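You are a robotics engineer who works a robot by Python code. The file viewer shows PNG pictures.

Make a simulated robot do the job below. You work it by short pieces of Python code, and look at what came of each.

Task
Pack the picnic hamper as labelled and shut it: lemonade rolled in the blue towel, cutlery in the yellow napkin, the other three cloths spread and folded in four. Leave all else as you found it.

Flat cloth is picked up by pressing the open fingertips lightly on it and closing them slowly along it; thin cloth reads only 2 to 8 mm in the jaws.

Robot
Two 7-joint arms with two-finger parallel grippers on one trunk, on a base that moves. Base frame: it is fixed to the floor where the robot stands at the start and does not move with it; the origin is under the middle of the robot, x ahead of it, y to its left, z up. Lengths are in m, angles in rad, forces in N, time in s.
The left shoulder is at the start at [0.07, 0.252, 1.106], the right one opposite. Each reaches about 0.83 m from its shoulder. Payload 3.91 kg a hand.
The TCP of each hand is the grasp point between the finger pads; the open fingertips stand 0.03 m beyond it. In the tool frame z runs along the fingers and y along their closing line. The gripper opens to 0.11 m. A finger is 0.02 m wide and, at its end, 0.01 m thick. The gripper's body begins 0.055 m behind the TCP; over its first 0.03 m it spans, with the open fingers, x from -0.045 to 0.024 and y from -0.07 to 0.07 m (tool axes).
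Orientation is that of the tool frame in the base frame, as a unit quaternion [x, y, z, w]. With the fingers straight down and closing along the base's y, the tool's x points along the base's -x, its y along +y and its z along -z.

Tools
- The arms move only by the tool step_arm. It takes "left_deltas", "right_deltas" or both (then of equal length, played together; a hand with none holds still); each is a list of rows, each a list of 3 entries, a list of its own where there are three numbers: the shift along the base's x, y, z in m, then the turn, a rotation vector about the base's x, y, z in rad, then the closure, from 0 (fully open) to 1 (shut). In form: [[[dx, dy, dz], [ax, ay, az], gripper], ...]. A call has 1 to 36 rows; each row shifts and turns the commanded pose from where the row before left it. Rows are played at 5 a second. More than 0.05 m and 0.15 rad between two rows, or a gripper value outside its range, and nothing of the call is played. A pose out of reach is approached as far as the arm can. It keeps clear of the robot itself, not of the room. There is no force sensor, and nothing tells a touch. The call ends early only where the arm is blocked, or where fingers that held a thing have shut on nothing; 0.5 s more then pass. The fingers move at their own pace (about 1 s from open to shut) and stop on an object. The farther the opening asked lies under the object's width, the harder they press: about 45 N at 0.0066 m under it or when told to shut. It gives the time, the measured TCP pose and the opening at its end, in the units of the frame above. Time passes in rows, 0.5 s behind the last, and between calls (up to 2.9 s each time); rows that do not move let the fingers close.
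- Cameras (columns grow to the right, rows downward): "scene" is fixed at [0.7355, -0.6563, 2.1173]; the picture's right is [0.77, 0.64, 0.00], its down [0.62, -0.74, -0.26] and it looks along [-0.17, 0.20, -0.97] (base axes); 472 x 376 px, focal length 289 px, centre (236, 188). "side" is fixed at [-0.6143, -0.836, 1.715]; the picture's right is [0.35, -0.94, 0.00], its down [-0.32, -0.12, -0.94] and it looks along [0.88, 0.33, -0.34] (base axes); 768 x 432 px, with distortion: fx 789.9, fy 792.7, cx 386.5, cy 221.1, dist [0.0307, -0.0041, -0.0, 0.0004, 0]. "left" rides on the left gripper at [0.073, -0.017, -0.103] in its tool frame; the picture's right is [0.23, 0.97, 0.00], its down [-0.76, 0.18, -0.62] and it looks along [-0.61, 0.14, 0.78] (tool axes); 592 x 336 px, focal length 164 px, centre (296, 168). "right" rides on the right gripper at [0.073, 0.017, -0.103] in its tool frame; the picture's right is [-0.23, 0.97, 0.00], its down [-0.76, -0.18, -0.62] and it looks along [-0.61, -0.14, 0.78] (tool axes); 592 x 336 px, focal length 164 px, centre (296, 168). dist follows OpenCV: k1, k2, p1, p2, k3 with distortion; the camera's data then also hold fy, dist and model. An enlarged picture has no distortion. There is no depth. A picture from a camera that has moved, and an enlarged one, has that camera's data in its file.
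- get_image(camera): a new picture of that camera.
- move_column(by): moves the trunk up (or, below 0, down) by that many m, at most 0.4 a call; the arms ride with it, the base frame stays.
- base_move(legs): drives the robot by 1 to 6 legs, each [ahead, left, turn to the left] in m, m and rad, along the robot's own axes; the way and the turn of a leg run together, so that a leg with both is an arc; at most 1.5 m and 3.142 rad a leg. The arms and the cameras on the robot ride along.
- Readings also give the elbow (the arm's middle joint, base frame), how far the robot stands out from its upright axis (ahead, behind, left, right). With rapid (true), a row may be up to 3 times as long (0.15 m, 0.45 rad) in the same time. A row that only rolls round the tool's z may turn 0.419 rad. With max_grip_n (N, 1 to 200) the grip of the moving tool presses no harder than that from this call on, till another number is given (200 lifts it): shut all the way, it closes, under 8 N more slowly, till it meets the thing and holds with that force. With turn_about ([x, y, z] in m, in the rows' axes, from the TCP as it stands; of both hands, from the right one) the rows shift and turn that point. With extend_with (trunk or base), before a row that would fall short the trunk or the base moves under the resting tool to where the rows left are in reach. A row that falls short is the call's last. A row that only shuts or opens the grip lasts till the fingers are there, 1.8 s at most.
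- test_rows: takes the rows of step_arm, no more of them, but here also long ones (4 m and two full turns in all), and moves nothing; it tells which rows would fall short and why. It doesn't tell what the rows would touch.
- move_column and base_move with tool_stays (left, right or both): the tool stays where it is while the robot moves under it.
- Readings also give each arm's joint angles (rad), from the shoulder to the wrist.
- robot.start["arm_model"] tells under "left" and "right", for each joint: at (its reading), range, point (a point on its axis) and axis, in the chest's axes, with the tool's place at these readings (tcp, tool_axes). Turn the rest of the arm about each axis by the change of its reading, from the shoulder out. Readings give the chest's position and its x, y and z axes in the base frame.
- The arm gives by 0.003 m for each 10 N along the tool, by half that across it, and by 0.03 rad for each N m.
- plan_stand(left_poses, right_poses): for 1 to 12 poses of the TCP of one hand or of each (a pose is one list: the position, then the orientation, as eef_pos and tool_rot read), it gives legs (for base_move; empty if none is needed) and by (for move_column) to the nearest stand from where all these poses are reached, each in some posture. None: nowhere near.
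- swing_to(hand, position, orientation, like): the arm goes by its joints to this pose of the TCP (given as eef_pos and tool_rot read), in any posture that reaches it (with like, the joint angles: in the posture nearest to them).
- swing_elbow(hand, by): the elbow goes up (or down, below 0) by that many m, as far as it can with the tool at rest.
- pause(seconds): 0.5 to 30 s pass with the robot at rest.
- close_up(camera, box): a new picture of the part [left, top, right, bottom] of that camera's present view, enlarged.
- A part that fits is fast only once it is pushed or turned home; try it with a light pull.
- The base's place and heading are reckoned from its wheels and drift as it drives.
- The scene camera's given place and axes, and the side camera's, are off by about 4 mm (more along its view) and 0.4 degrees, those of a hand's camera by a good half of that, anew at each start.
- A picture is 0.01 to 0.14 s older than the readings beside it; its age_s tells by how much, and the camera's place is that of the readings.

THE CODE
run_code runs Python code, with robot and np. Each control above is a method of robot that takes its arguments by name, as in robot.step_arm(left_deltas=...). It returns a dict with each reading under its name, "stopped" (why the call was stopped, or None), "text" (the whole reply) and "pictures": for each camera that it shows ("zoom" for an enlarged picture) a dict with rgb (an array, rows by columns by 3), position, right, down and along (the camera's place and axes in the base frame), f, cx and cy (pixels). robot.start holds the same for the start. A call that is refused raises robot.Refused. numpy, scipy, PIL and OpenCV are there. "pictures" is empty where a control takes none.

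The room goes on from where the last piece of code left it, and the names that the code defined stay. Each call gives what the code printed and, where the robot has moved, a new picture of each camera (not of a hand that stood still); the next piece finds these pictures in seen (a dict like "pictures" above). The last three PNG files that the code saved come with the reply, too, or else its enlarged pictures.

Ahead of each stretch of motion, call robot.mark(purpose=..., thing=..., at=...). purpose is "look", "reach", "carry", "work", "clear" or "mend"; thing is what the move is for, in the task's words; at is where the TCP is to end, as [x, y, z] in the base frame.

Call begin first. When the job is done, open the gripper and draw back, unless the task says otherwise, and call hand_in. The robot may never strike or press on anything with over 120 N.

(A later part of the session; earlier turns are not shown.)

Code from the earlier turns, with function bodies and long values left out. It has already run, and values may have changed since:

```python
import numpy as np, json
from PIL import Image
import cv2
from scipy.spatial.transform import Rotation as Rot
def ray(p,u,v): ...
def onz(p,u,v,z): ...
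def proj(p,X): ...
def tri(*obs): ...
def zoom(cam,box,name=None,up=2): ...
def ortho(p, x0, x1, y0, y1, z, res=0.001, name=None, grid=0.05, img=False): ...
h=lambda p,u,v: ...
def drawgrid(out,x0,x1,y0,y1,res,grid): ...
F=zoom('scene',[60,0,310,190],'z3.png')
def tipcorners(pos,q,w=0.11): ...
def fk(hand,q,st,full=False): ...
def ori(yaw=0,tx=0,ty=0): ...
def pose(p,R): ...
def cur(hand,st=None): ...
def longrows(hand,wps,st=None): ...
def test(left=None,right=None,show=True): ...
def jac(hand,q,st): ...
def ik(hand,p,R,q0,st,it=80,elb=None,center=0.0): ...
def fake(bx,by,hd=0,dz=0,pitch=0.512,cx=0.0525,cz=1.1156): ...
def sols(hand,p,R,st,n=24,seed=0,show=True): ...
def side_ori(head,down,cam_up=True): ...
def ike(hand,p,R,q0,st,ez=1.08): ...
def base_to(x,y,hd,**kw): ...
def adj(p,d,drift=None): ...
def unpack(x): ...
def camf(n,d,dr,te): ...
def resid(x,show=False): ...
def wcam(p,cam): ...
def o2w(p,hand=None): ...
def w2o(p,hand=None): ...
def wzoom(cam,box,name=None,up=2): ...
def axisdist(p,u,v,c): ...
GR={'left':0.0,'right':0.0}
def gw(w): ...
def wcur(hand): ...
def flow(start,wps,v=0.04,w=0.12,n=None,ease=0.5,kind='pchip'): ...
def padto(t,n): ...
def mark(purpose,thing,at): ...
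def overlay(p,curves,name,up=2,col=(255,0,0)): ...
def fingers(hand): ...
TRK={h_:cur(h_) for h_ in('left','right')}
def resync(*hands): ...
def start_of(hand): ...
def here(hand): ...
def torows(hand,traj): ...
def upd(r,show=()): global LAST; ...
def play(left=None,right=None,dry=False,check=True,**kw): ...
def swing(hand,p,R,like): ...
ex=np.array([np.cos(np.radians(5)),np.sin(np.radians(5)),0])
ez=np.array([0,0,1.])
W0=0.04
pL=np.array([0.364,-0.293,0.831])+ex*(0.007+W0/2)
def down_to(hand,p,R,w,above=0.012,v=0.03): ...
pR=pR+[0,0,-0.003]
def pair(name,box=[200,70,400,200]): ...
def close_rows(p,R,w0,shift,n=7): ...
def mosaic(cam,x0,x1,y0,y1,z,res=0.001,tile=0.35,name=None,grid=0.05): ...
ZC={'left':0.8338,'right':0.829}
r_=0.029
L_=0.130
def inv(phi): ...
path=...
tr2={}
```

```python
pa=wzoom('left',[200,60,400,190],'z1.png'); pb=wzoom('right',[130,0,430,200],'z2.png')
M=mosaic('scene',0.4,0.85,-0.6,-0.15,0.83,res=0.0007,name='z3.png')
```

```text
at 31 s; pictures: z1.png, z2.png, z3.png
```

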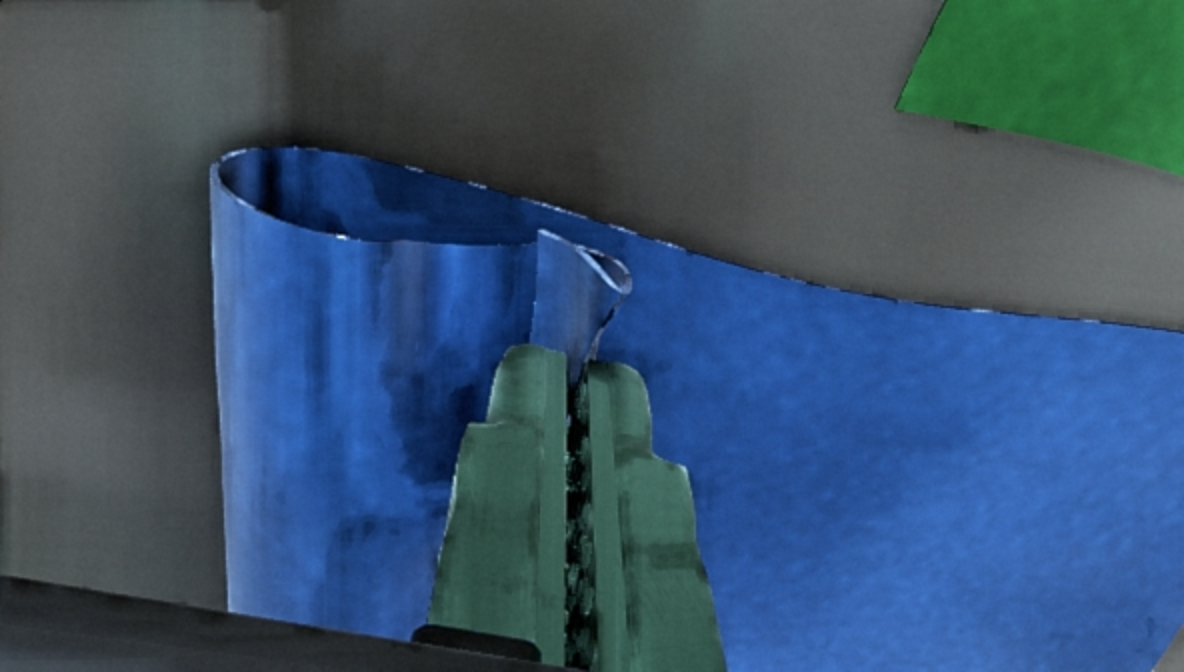

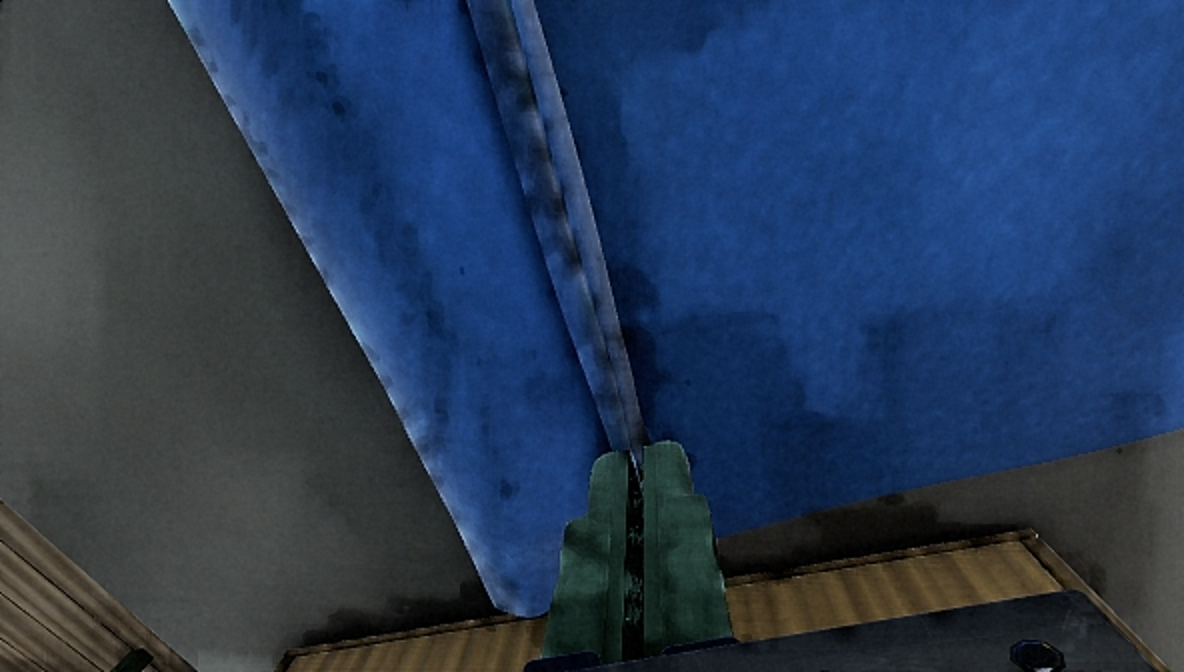

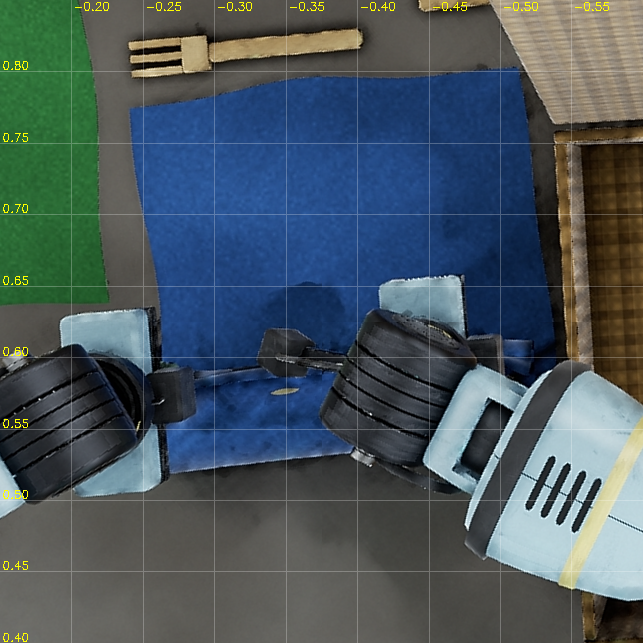

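```python
pl=here('left')[0]; pr=here('right')[0]; Ro=ori(-85)
def rel(p,R): return [(p+ex*0.004,R,gw(0.018)),(p+ex*0.009,R,gw(0.02)),(p+ex*0.011,R,gw(0.022)),(p+ex*0.014+[0,0,0.012],R,gw(0.022)),(p+ex*0.016+[0,0,0.035],R,gw(0.022))]
tl_=rel(pl,Ro); tr_=rel(pr,Ro)
tl_+=flow(tl_[-1],[(pl+[0.02,0.03,0.07],Ro,gw(0.03)),([0.63,-0.10,0.97],Ro,gw(0.04))],v=0.035)
Rr=ori(5,0,-10)
tr_+=[(pr+ex*0.014+[0,0.0,0.06],Ro,gw(0.03))]
tr_+=flow(tr_[-1],[(pr+[-0.03,0.03,0.075],ori(-55),gw(0.04)),([0.50,-0.365,0.93],Rr,gw(0.06))],v=0.03,w=0.14)
mark('clear','blue towel',[0.50,-0.365,0.93])
play(left=tl_,right=tr_)
pa=wzoom('left',[180,40,420,200],'z1.png'); pb=wzoom('right',[130,0,470,200],'z2.png')
M=mosaic('scene',0.4,0.85,-0.6,-0.15,0.83,res=0.0007,name='z3.png')
```

```text
t=35.3 left W [ 0.6299 -0.0993  0.9695] err mm [-0.1  0.7 -0.5] 0.006 w 0.04 q [2.26, 0.57, -1.71, 1.31, 1.72, -1.57, -0.84] el [0.36, 0.07, 1.16] cz 1.1177
t=35.3 right W [ 0.5002 -0.3651  0.9303] err mm [ 0.2 -0.1  0.3] 0.000 w 0.061 q [2.17, 0.33, -1.64, 1.88, -1.68, 1.52, -1.59] el [0.46, -0.66, 1.13] cz 1.1177
at 35 s; pictures: scene, right, left, side, z1.png, z2.png, z3.png
```

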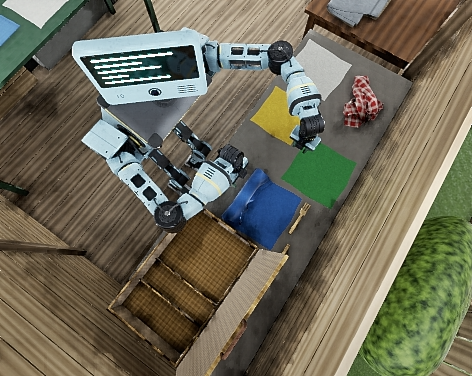

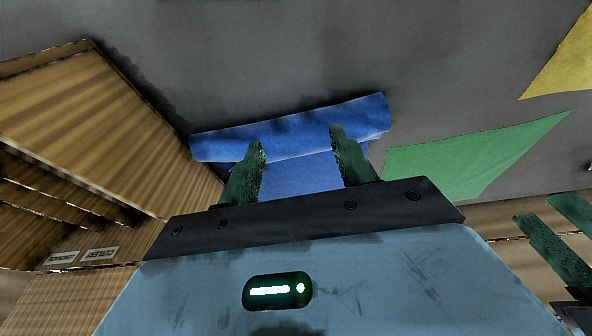

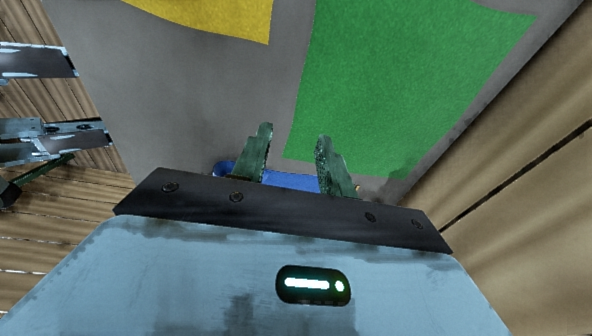

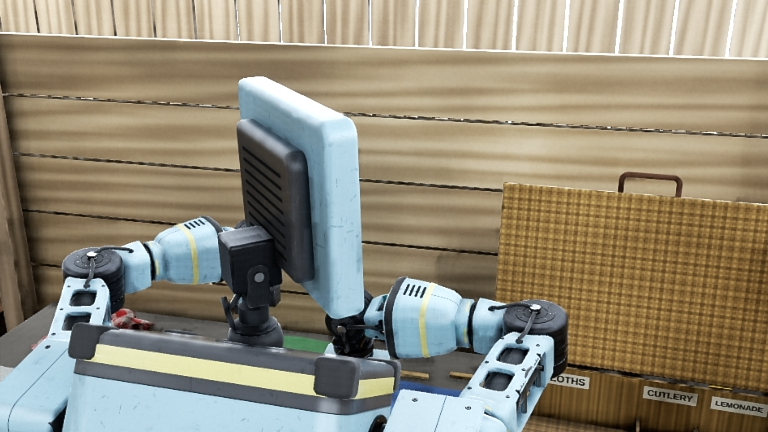

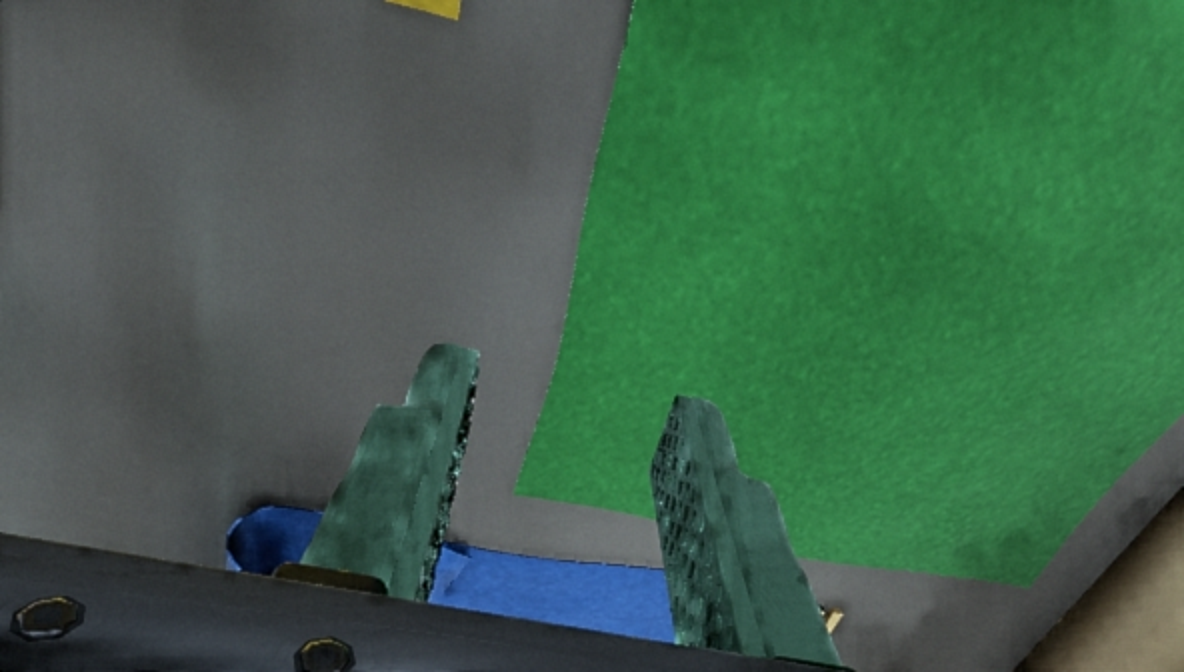

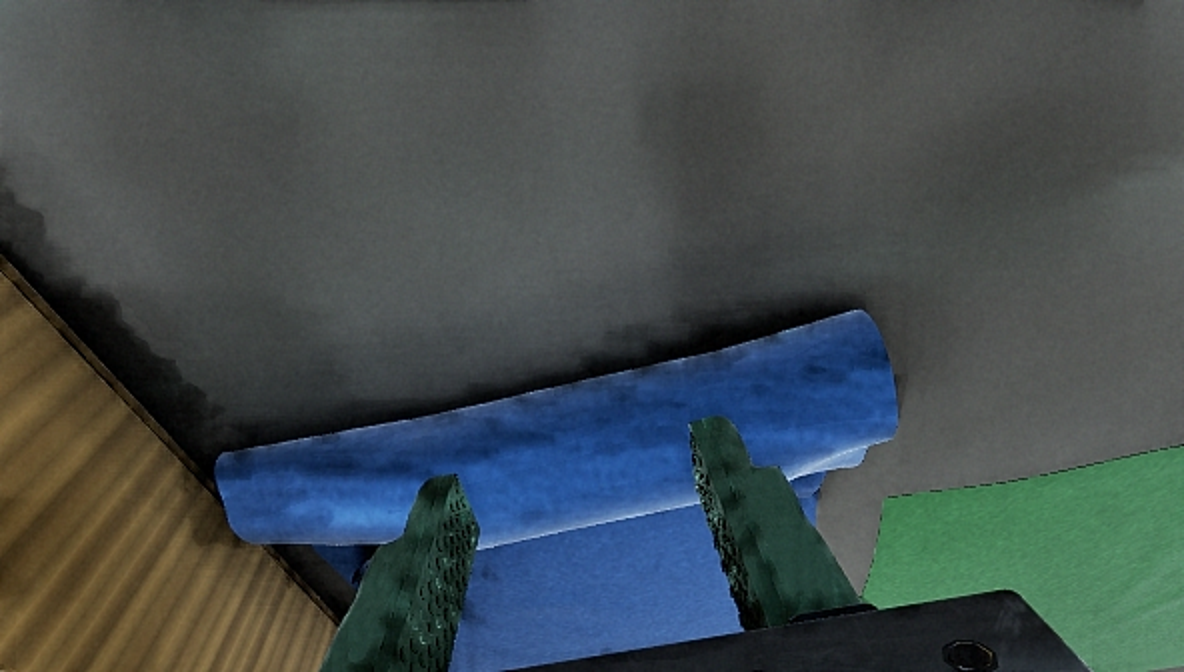

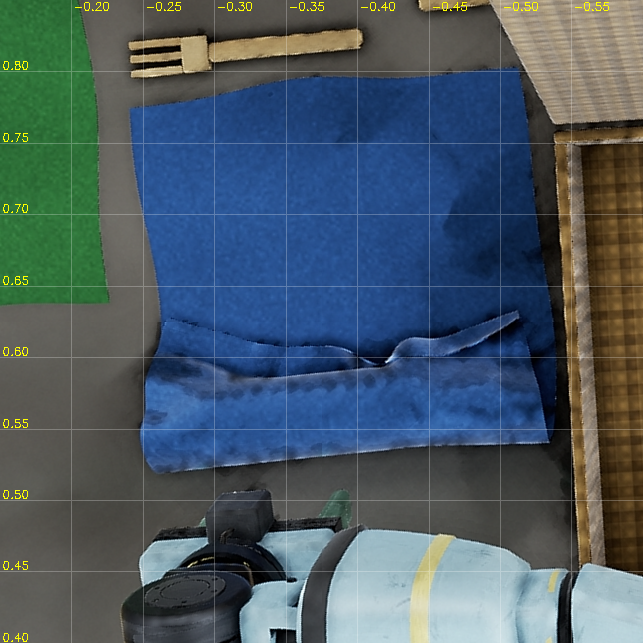

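```python
def stroke(c0,r,tilt=10,th0=-85,th1=35,dpsi=10,delta=0.0025,flat=0.016,yaw=5,w=0.06):
    "c0: roll centre; returns rows and centre shifts. Finger corners follow the roll's surface."
    R=Rot.from_euler('z',yaw,degrees=True)*ori(0,0,-tilt); fw=R.apply([-1,0,0]); zz=R.apply([0,0,1])
    e_=Rot.from_euler('z',yaw,degrees=True).apply([1,0,0])
    a1=np.radians(-tilt-th0); a2=flat/r; a3=np.radians(th1+tilt); tot=a1+a2+a3
    N=int(np.ceil(np.degrees(tot)/dpsi)); out=[]; 
    for psi in np.linspace(0,tot,N+1):
        if psi<a1: th=np.radians(th0)+psi; u=flat/2
        elif psi<a1+a2: th=np.radians(-tilt); u=flat/2-(psi-a1)*r
        else: th=np.radians(-tilt)+psi-a1-a2; u=-flat/2
        rr=r-delta+0.002
        P=c0+e_*r*psi+rr*(e_*np.sin(th)+ez*np.cos(th))      # centre of the finger's rounded edge
        out.append((P-fw*u-zz*0.028,R,gw(w)))
    return out,e_*r*tot
c0=np.array([0.560,-0.365,0.827])
sk,adv=stroke(c0,0.029); print(len(sk),adv,[x[0].round(3).tolist() for x in sk[::3]])
ap=flow(here('right'),[(sk[0][0]-ex*0.015+[0,0,0.02],sk[0][1],sk[0][2]),(sk[0][0]-ex*0.005,sk[0][1],sk[0][2])],v=0.025)
mark('work','lemonade in the blue towel',sk[-1][0])
play(right=ap+sk[:11])
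pb=wzoom('right',[130,0,470,200],'z2.png')
M=mosaic('scene',0.4,0.85,-0.6,-0.15,0.83,res=0.0007,name='z3.png')
```

```text
17 [0.07644545 0.00668811 0.        ] [[0.519, -0.369, 0.856], [0.538, -0.367, 0.869], [0.563, -0.365, 0.878], [0.59, -0.362, 0.882], [0.619, -0.36, 0.884], [0.647, -0.357, 0.882]]
t=39.0 right W [ 0.6003 -0.3609  0.8847] err mm [0.3 0.6 1.8] 0.004 w 0.0599 q [2.07, 0.26, -1.67, 1.49, -1.74, 1.41, -1.9] el [0.46, -0.64, 1.1] cz 1.1176
at 39 s; pictures: scene, right, side, z2.png, z3.png
```

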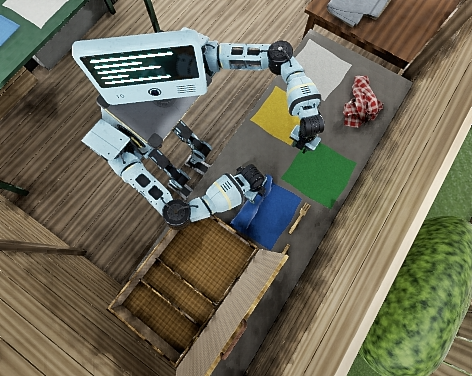

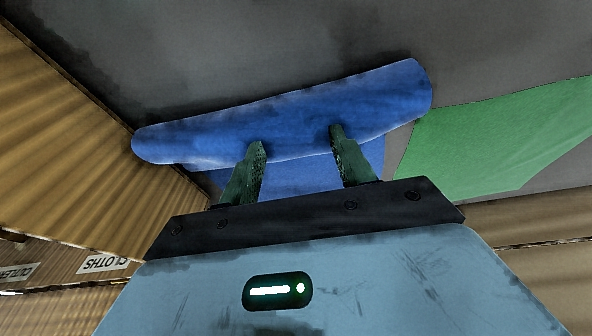

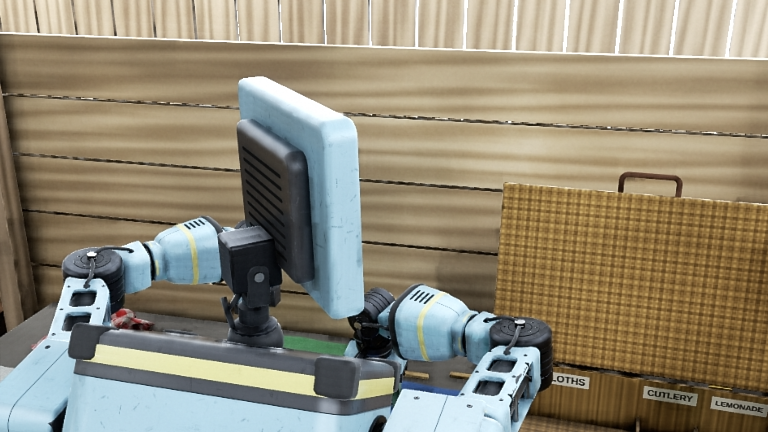

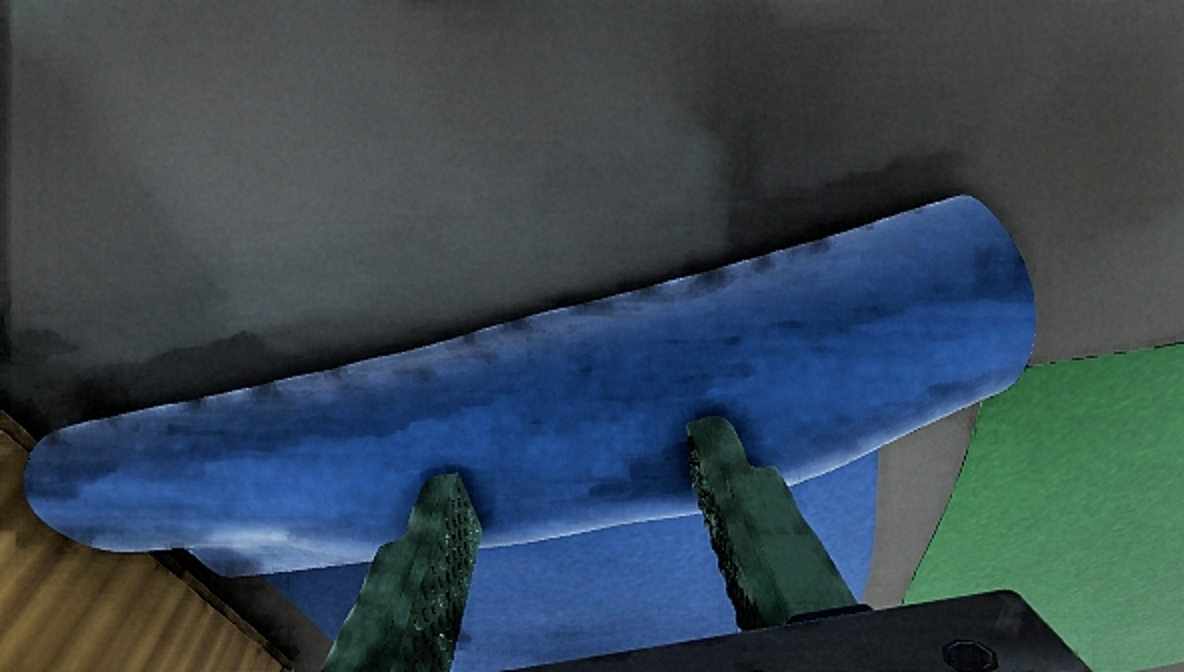

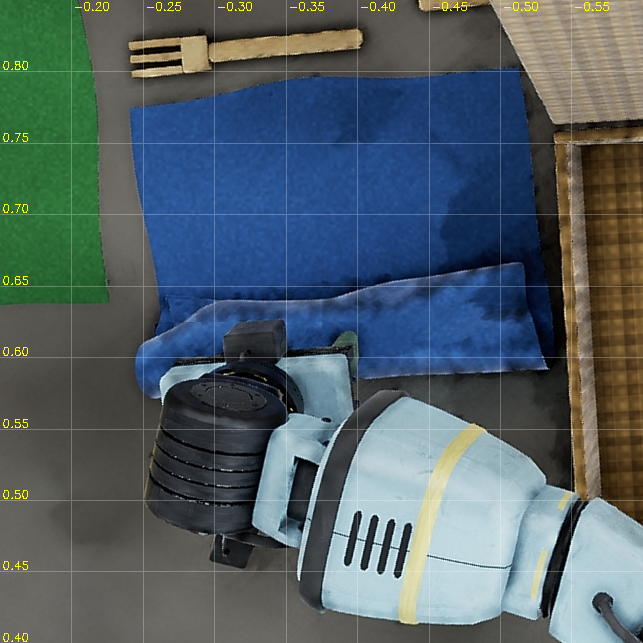

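```python
def back_to(last,first):
    p,R,g=last; q,Q,h_=first
    return flow(last,[(p+[0,0,0.014]-ex*0.003,R,g),(np.r_[(q+ex*0.012)[:2],p[2]+0.022],Q,h_),(q-ex*0.012+[0,0,0.02],Q,h_),(q-ex*0.008,Q,h_)],v=0.02)
c1=c0+adv+[0,0,0.0005]
sk2,adv2=stroke(c1,0.030)
play(right=sk[11:]+[sk[-1]]+back_to(sk[-1],sk2[0]))
pb=wzoom('right',[100,0,500,220],'z2.png')
M=mosaic('scene',0.4,0.85,-0.6,-0.15,0.83,res=0.0007,name='z3.png')
pa=wzoom('left',[200,120,400,220],'z1.png')
```

```text
t=42.3 right W [ 0.5864 -0.3628  0.8566] err mm [-0.1 -0.1  0.4] 0.005 w 0.0599 q [2.06, 0.28, -1.72, 1.54, -1.76, 1.37, -1.84] el [0.46, -0.64, 1.09] cz 1.1142
at 42 s; pictures: scene, right, side, z2.png, z3.png, z1.png
```

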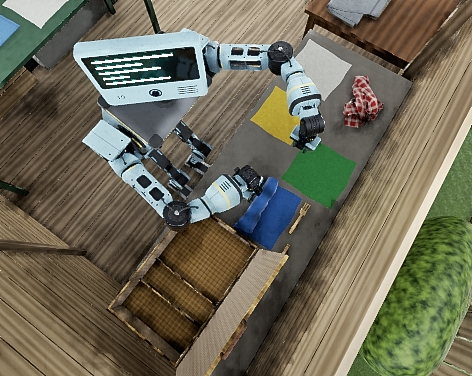

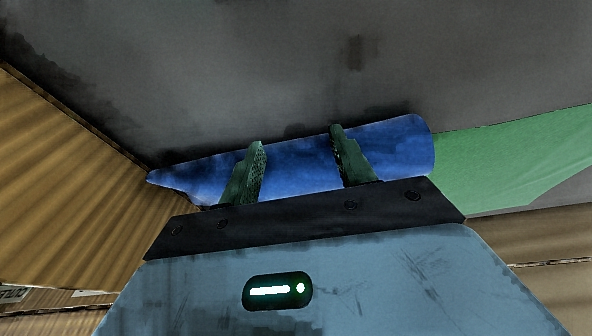

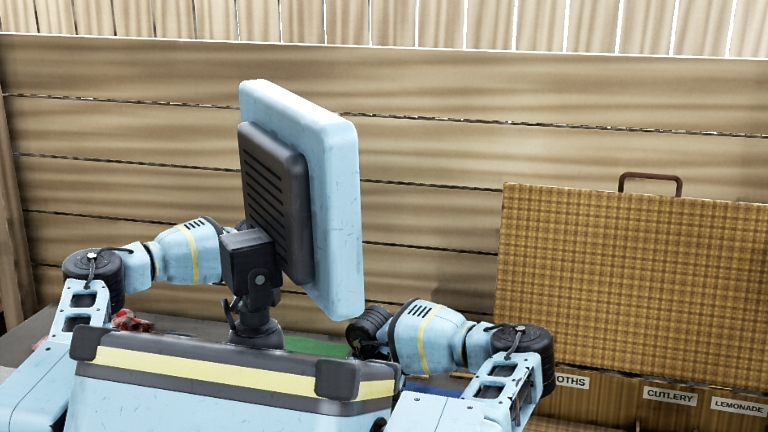

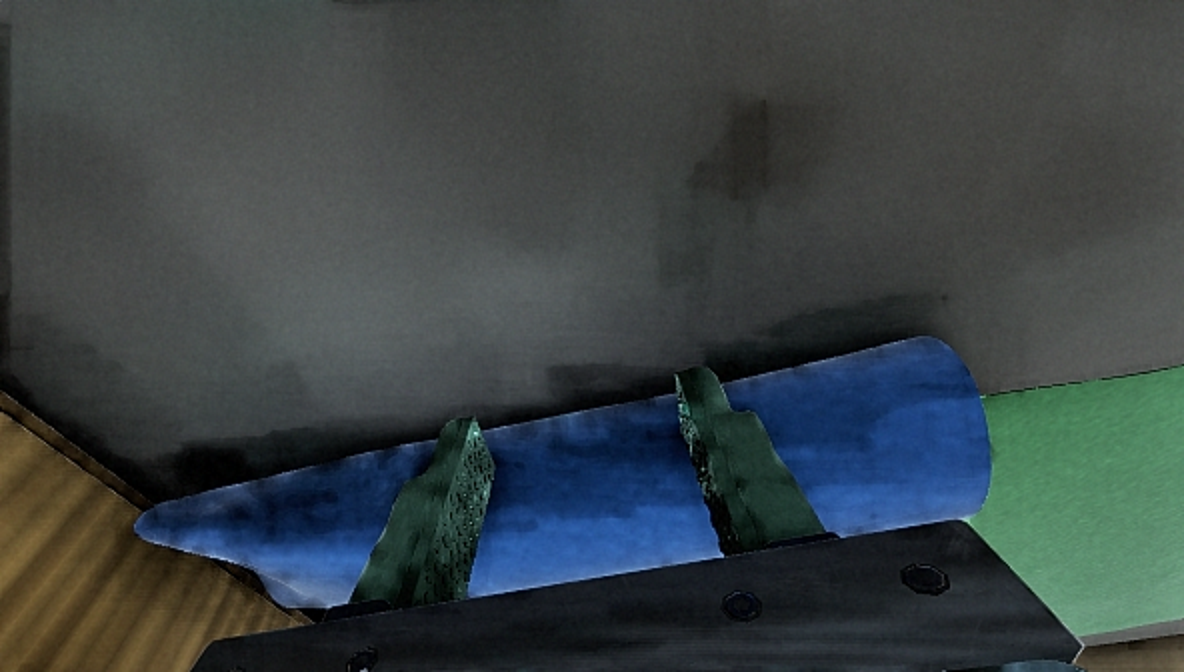

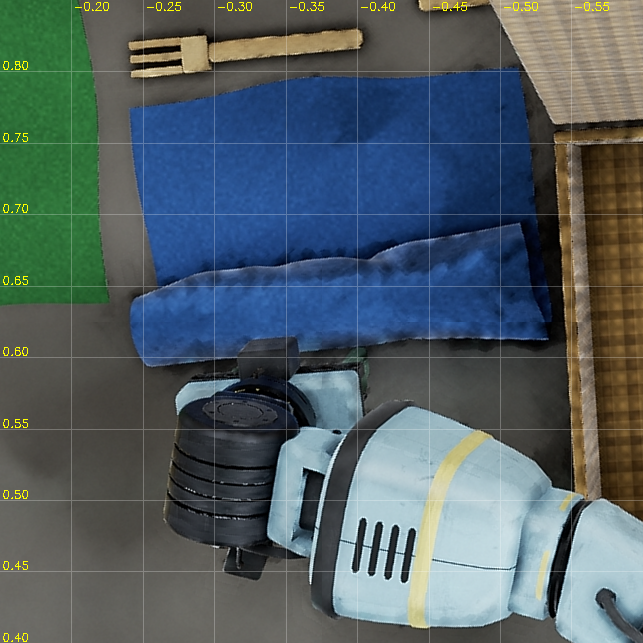

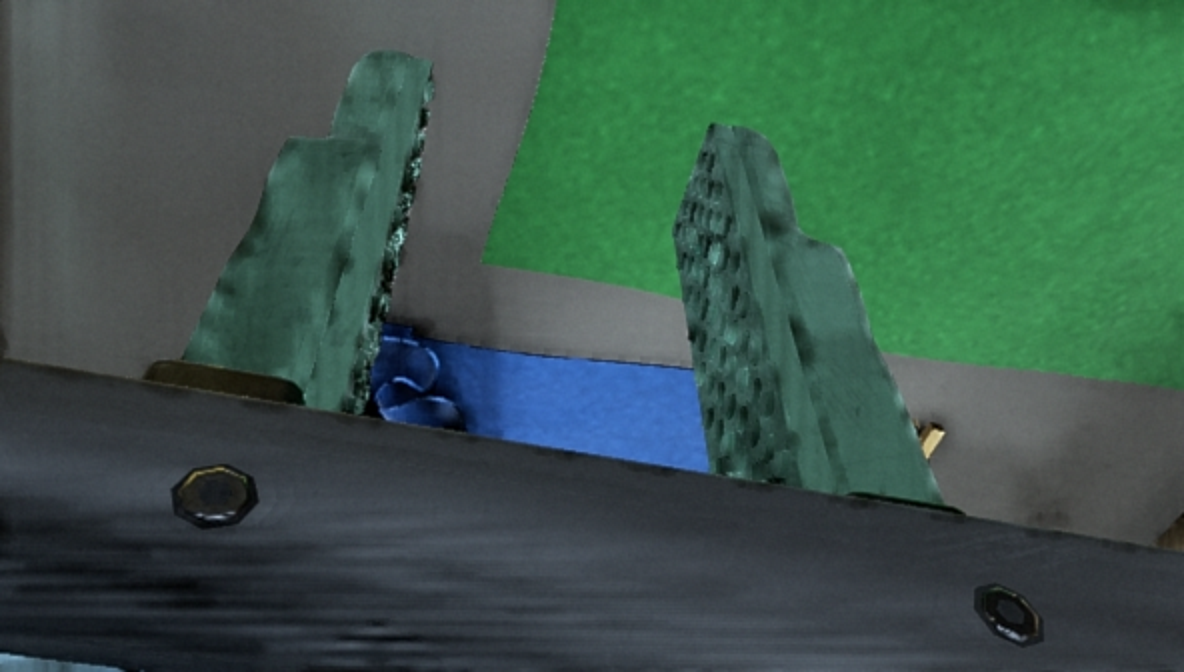

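```python
def handcam(hand,p,R):
    sg=1 if hand=='left' else -1
    return dict(position=np.array(p)+R.apply([0.073,-0.017*sg,-0.103]),right=R.apply([0.228*sg,0.974,0]),down=R.apply([-0.763,0.179*sg,-0.621]),along=R.apply([-0.605,0.142*sg,0.784]),f=163.5,cx=296,cy=168)
def torobot(c,b):
    Rz=Rot.from_euler('z',-b[2]); q=dict(c); q['position']=Rz.apply(np.array(c['position'])-[b[0],b[1],0])
    for k in('right','down','along'): q[k]=Rz.apply(c[k])
    return q
bW=[0.0387,-0.3767,0.091]
cl=torobot(handcam('left',[0.384,-0.2951,0.8921],ori(-85)),bW); cr=torobot(handcam('right',[0.4032,-0.485,0.8904],ori(-85)),bW)
print('ring',tri((cl,45,205),(wcam(F,'scene'),556/2,325/2)))
print('knee',tri((cl,222,110),(cr,225,82)))
c2=c1+adv2+[0,0,0.0005]
print(c2)
play(right=sk2+[sk2[-1]],dry=True)
```

```text
ring (array([ 0.0787, -0.0925,  0.8724]), [0.0025, 0.0025])
knee (array([ 0.1326, -0.1199,  0.4351]), [0.0009, 0.0009])
[ 0.71497732 -0.35144124  0.828     ]
18 rows: every row is in reach
at 42 s; pictures: scene, side
```

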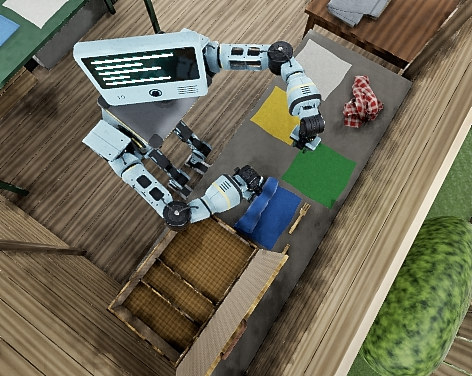

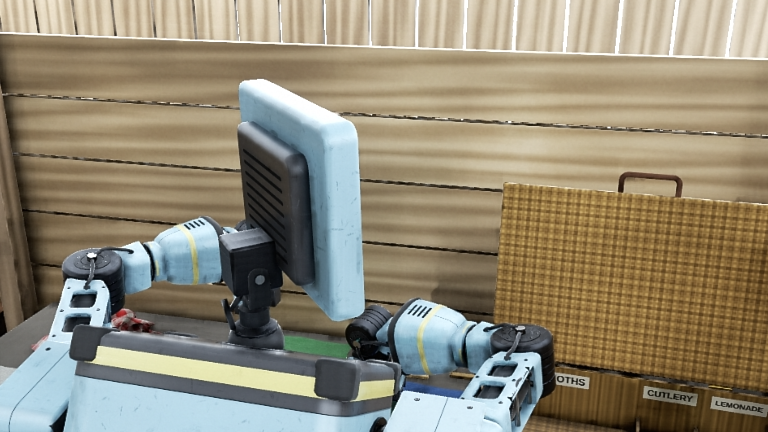

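```python
sk3,adv3=stroke(c2,0.031,tilt=25,th0=-80,th1=5)
print(c2+adv3)
mark('work','lemonade in the blue towel',sk2[-1][0])
play(right=sk2+[sk2[-1]]+back_to(sk2[-1],sk3[0]))
pb=wzoom('right',[100,0,500,220],'z2.png')
M=mosaic('scene',0.55,0.9,-0.6,-0.15,0.83,res=0.0005,name='z3.png')
pa=wzoom('left',[280,140,400,210],'z1.png')
```

```text
[ 0.77673086 -0.34603851  0.828     ]
t=47.8 right W [ 0.657  -0.3562  0.8838] err mm [-1.1  0.2 28.6] 0.033 w 0.0599 q [2.1, 0.24, -1.77, 1.44, -1.98, 1.24, -1.83] el [0.46, -0.63, 1.11] cz 1.1149
at 52 s; pictures: scene, right, left, side, z2.png, z3.png, z1.png
```

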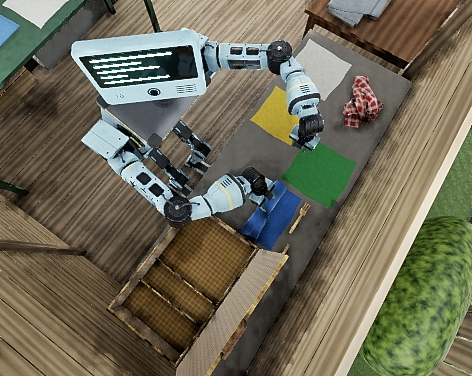

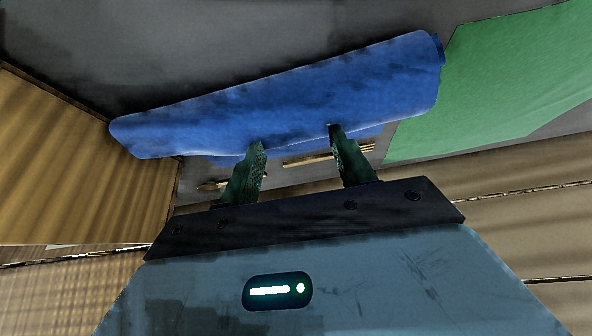

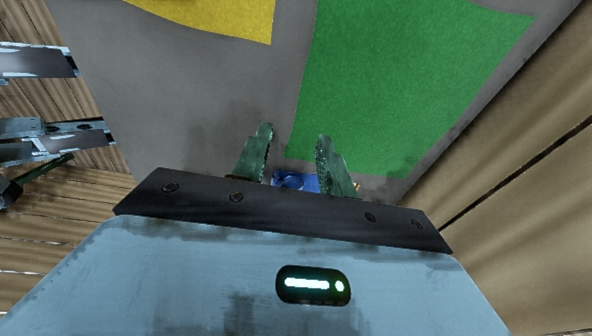

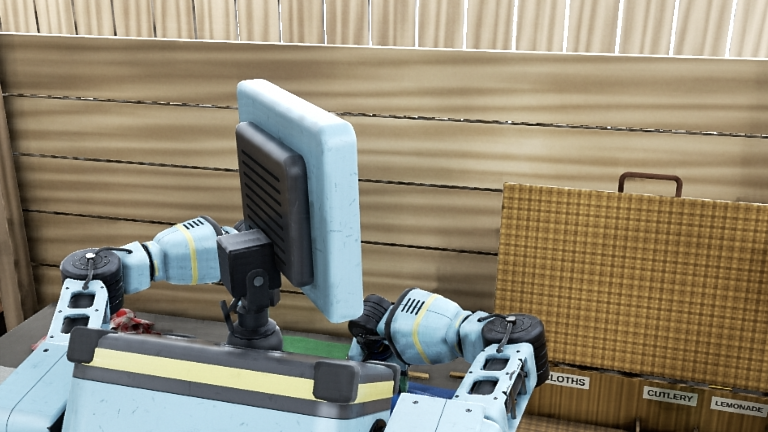

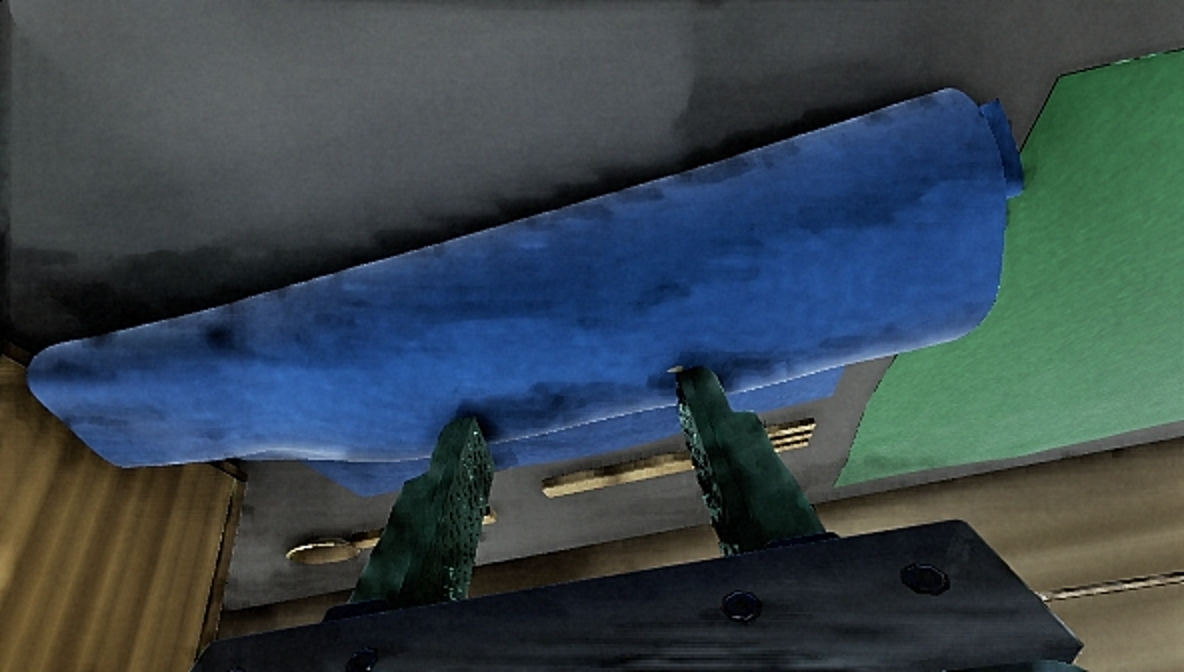

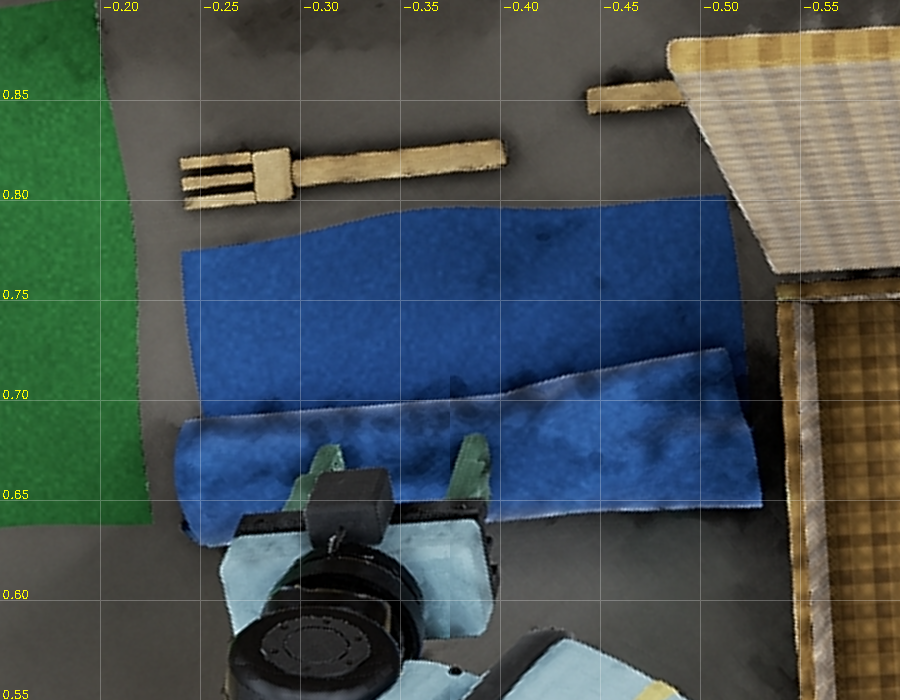

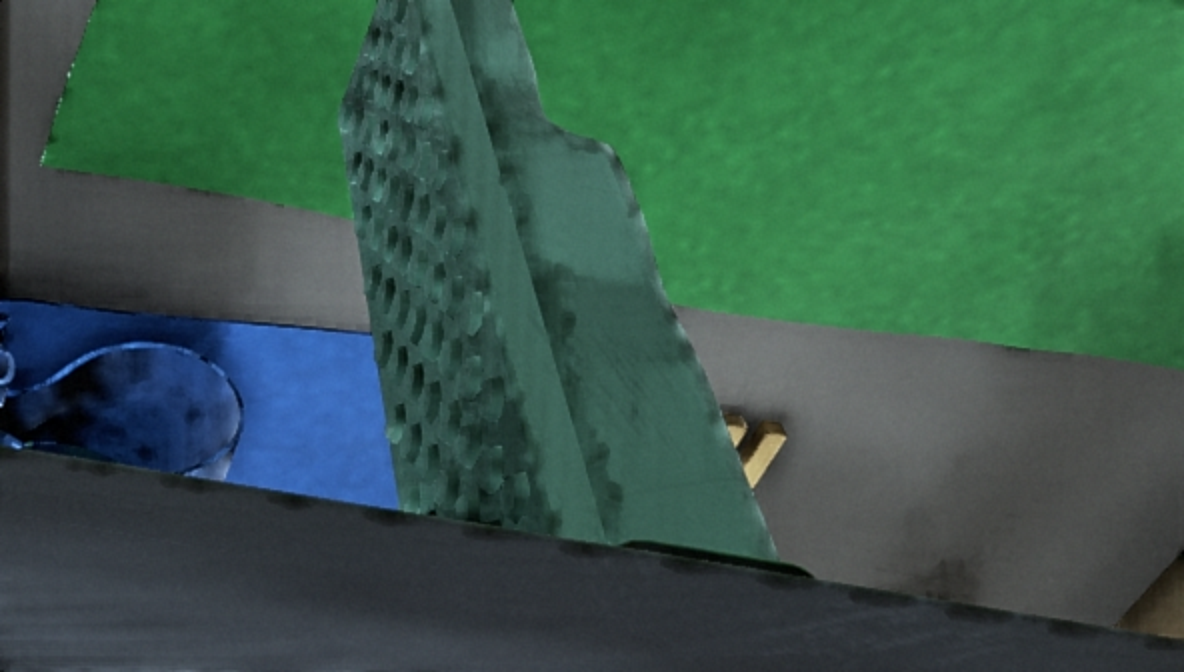

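```python
print(LAST['text'])
r=robot.get_image(camera='right'); print(r['text'])
print(TRK['right'][0])
```

```text
time_s: 47.8
left_eef_pos: [0.6252, -0.0894, 0.9715]
left_tool_rot: [0.674, 0.739, 0.002, 0.002]
left_gripper_width: 0.04
left_joint angles: [2.262, 0.571, -1.707, 1.306, 1.724, -1.573, -0.838]
left_elbow: [0.3651, 0.0711, 1.1539]
right_eef_pos: [0.6596, -0.3448, 0.8828]
right_tool_rot: [-0.041, 0.972, 0.006, 0.232]
right_gripper_width: 0.0599
right_joint angles: [2.105, 0.237, -1.768, 1.44, -1.983, 1.243, -1.827]
right_elbow: [0.4631, -0.631, 1.1061]
right joints allow a turn about the tool's z of: [5.411, -1.222]
trunk travel left (down, up): [-0.37, 0.144]
robot x, y, heading: [0.0393, -0.3647, 0.09]
stands out: [0.66, 0.3, 0.48, 0.37]
chest position: [0.0865, -0.3611, 1.1149]
chest axes: [[0.87, 0.0745, -0.4875], [-0.0852, 0.9964, 0.0002], [0.4857, 0.0414, 0.8731]]
taken
[ 0.66069312 -0.34503761  0.85424812]
at 56 s; pictures: none, as the robot has not moved
```

```python
mark('mend','lemonade in the blue towel',[0.657,-0.356,0.90])
r=upd(robot.step_arm(right_deltas=[[[0,0,0.015],[0,0,0],GR['right']],[[0,0,0.013],[0,0,0],GR['right']],[[0,0,0.008],[0,0,0],GR['right']],[[0,0,0.009],[0,0,0],GR['right']]]),('right','left'))
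resync()
pb=wzoom('right',[100,0,500,220],'z2.png')
M=mosaic('scene',0.55,0.9,-0.6,-0.15,0.83,res=0.0005,name='z3.png')
```

```text
t=57.9 right W [ 0.6583 -0.3568  0.9006] w 0.0599 q [2.13, 0.25, -1.74, 1.44, -1.92, 1.27, -1.86] el [0.46, -0.63, 1.12]
t=57.9 left W [ 0.6303 -0.0994  0.9701] w 0.04 q [2.26, 0.57, -1.7, 1.31, 1.73, -1.58, -0.84] el [0.37, 0.07, 1.15]
at 58 s; pictures: scene, right, left, side, z2.png, z3.png
```

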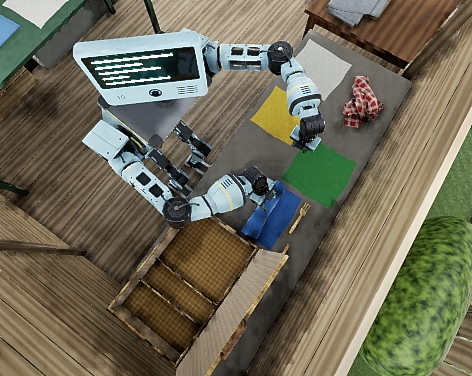

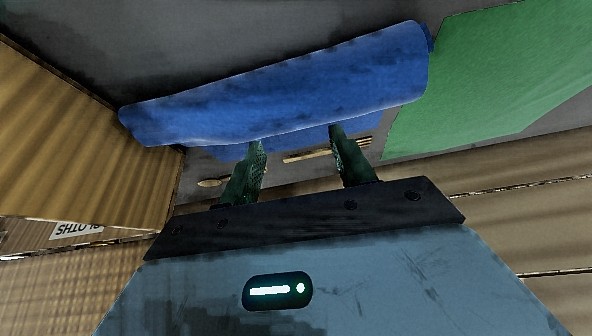

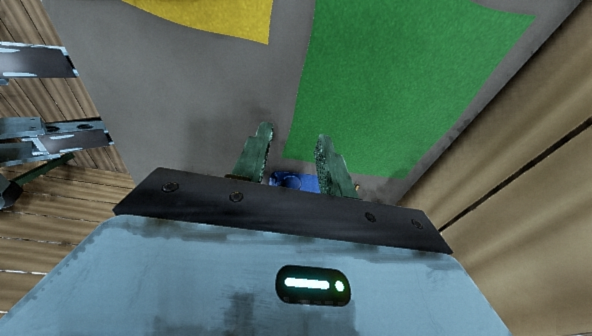

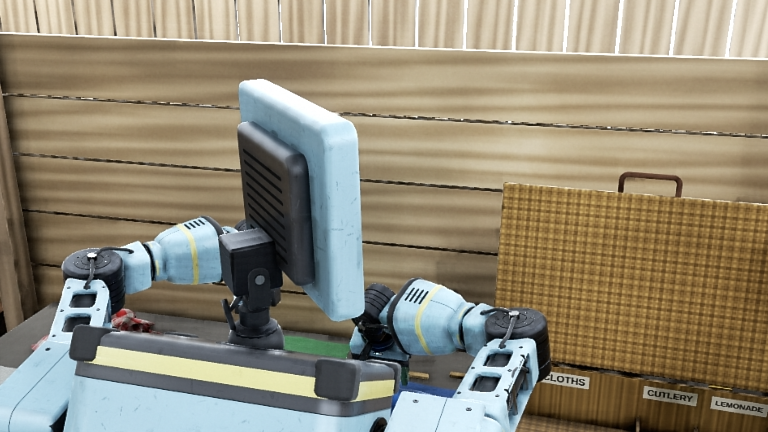

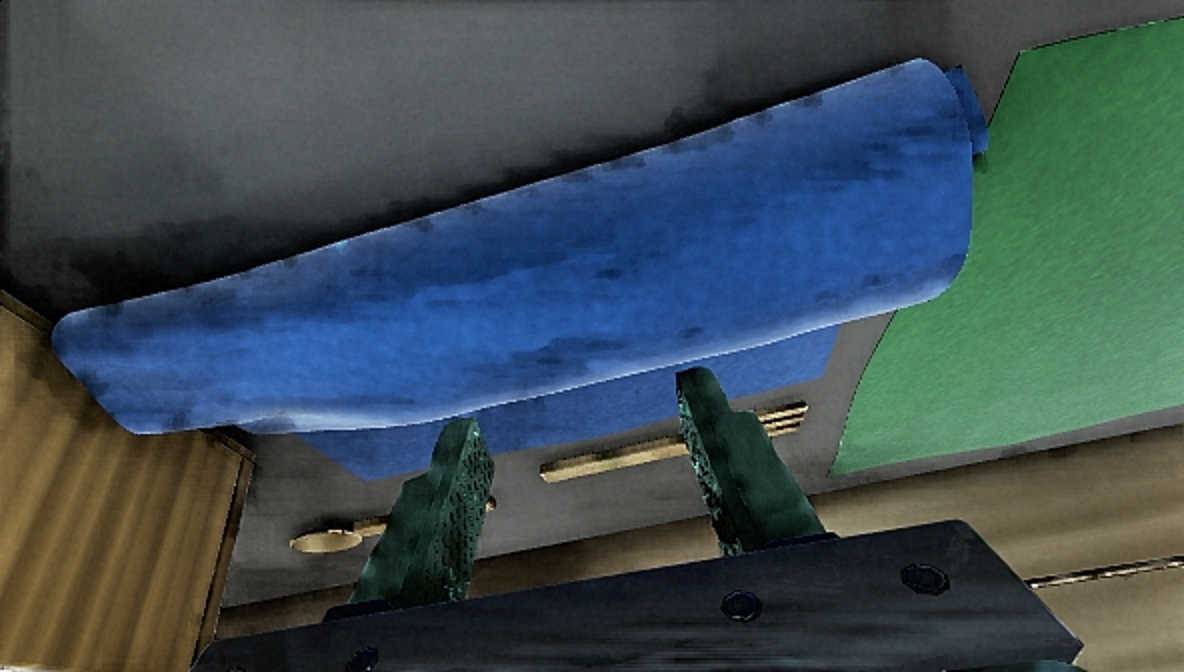

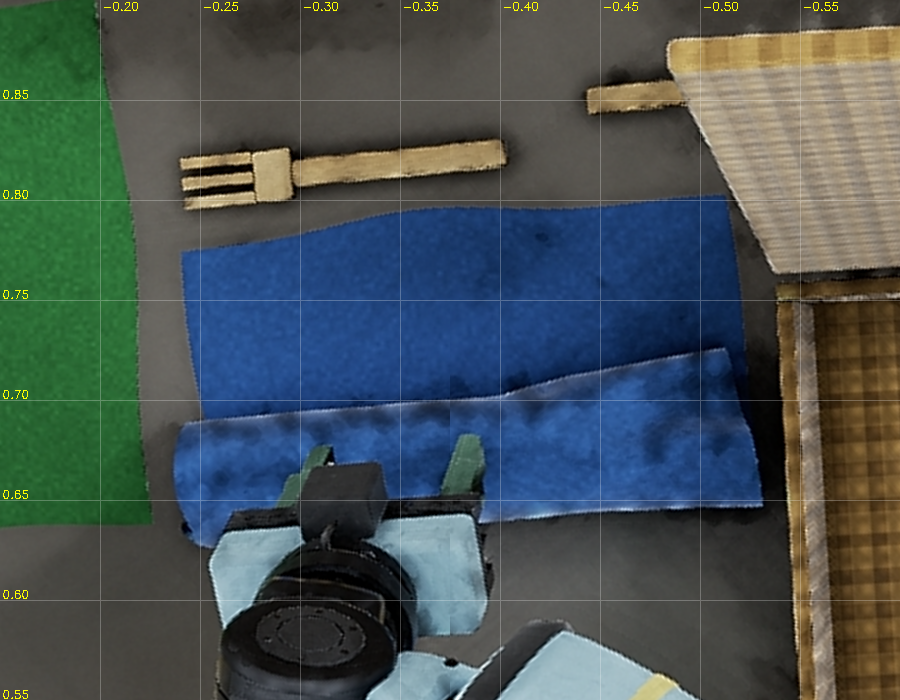

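```python
c2=np.array([0.668,-0.357,0.8265])
sk3,adv3=stroke(c2,0.0285,tilt=25,th0=-105,th1=35,delta=0.003)
print(c2+adv3,len(sk3),[x[0].round(3).tolist() for x in sk3[::2]])
q0,Q0,g0=sk3[0]
ap=flow(here('right'),[(np.r_[(q0-ex*0.012)[:2],0.895],Q0,g0),(q0-ex*0.016+[0,0,0.02],Q0,g0),(q0-ex*0.008,Q0,g0)],v=0.02)
play(right=ap+sk3,dry=True)
mark('work','lemonade in the blue towel',sk3[-1][0])
play(right=ap+sk3[:13])
pb=wzoom('right',[100,0,500,220],'z2.png')
M=mosaic('scene',0.55,0.9,-0.6,-0.15,0.83,res=0.0005,name='z3.png')
```

```text
[ 0.75331276 -0.3495361   0.8265    ] 19 [[0.623, -0.361, 0.841], [0.631, -0.36, 0.85], [0.643, -0.359, 0.859], [0.657, -0.358, 0.867], [0.674, -0.356, 0.873], [0.692, -0.355, 0.877], [0.71, -0.353, 0.881], [0.728, -0.352, 0.883], [0.747, -0.35, 0.882], [0.764, -0.349, 0.878]]
25 rows: every row is in reach
t=62.1 right W [ 0.7096 -0.353   0.8811] err mm [-0.3  0.3  0.5] 0.004 w 0.0599 q [2.08, 0.15, -1.74, 1.16, -1.9, 1.19, -2.04] el [0.46, -0.6, 1.1] cz 1.1154
at 62 s; pictures: scene, right, side, z2.png, z3.png
```

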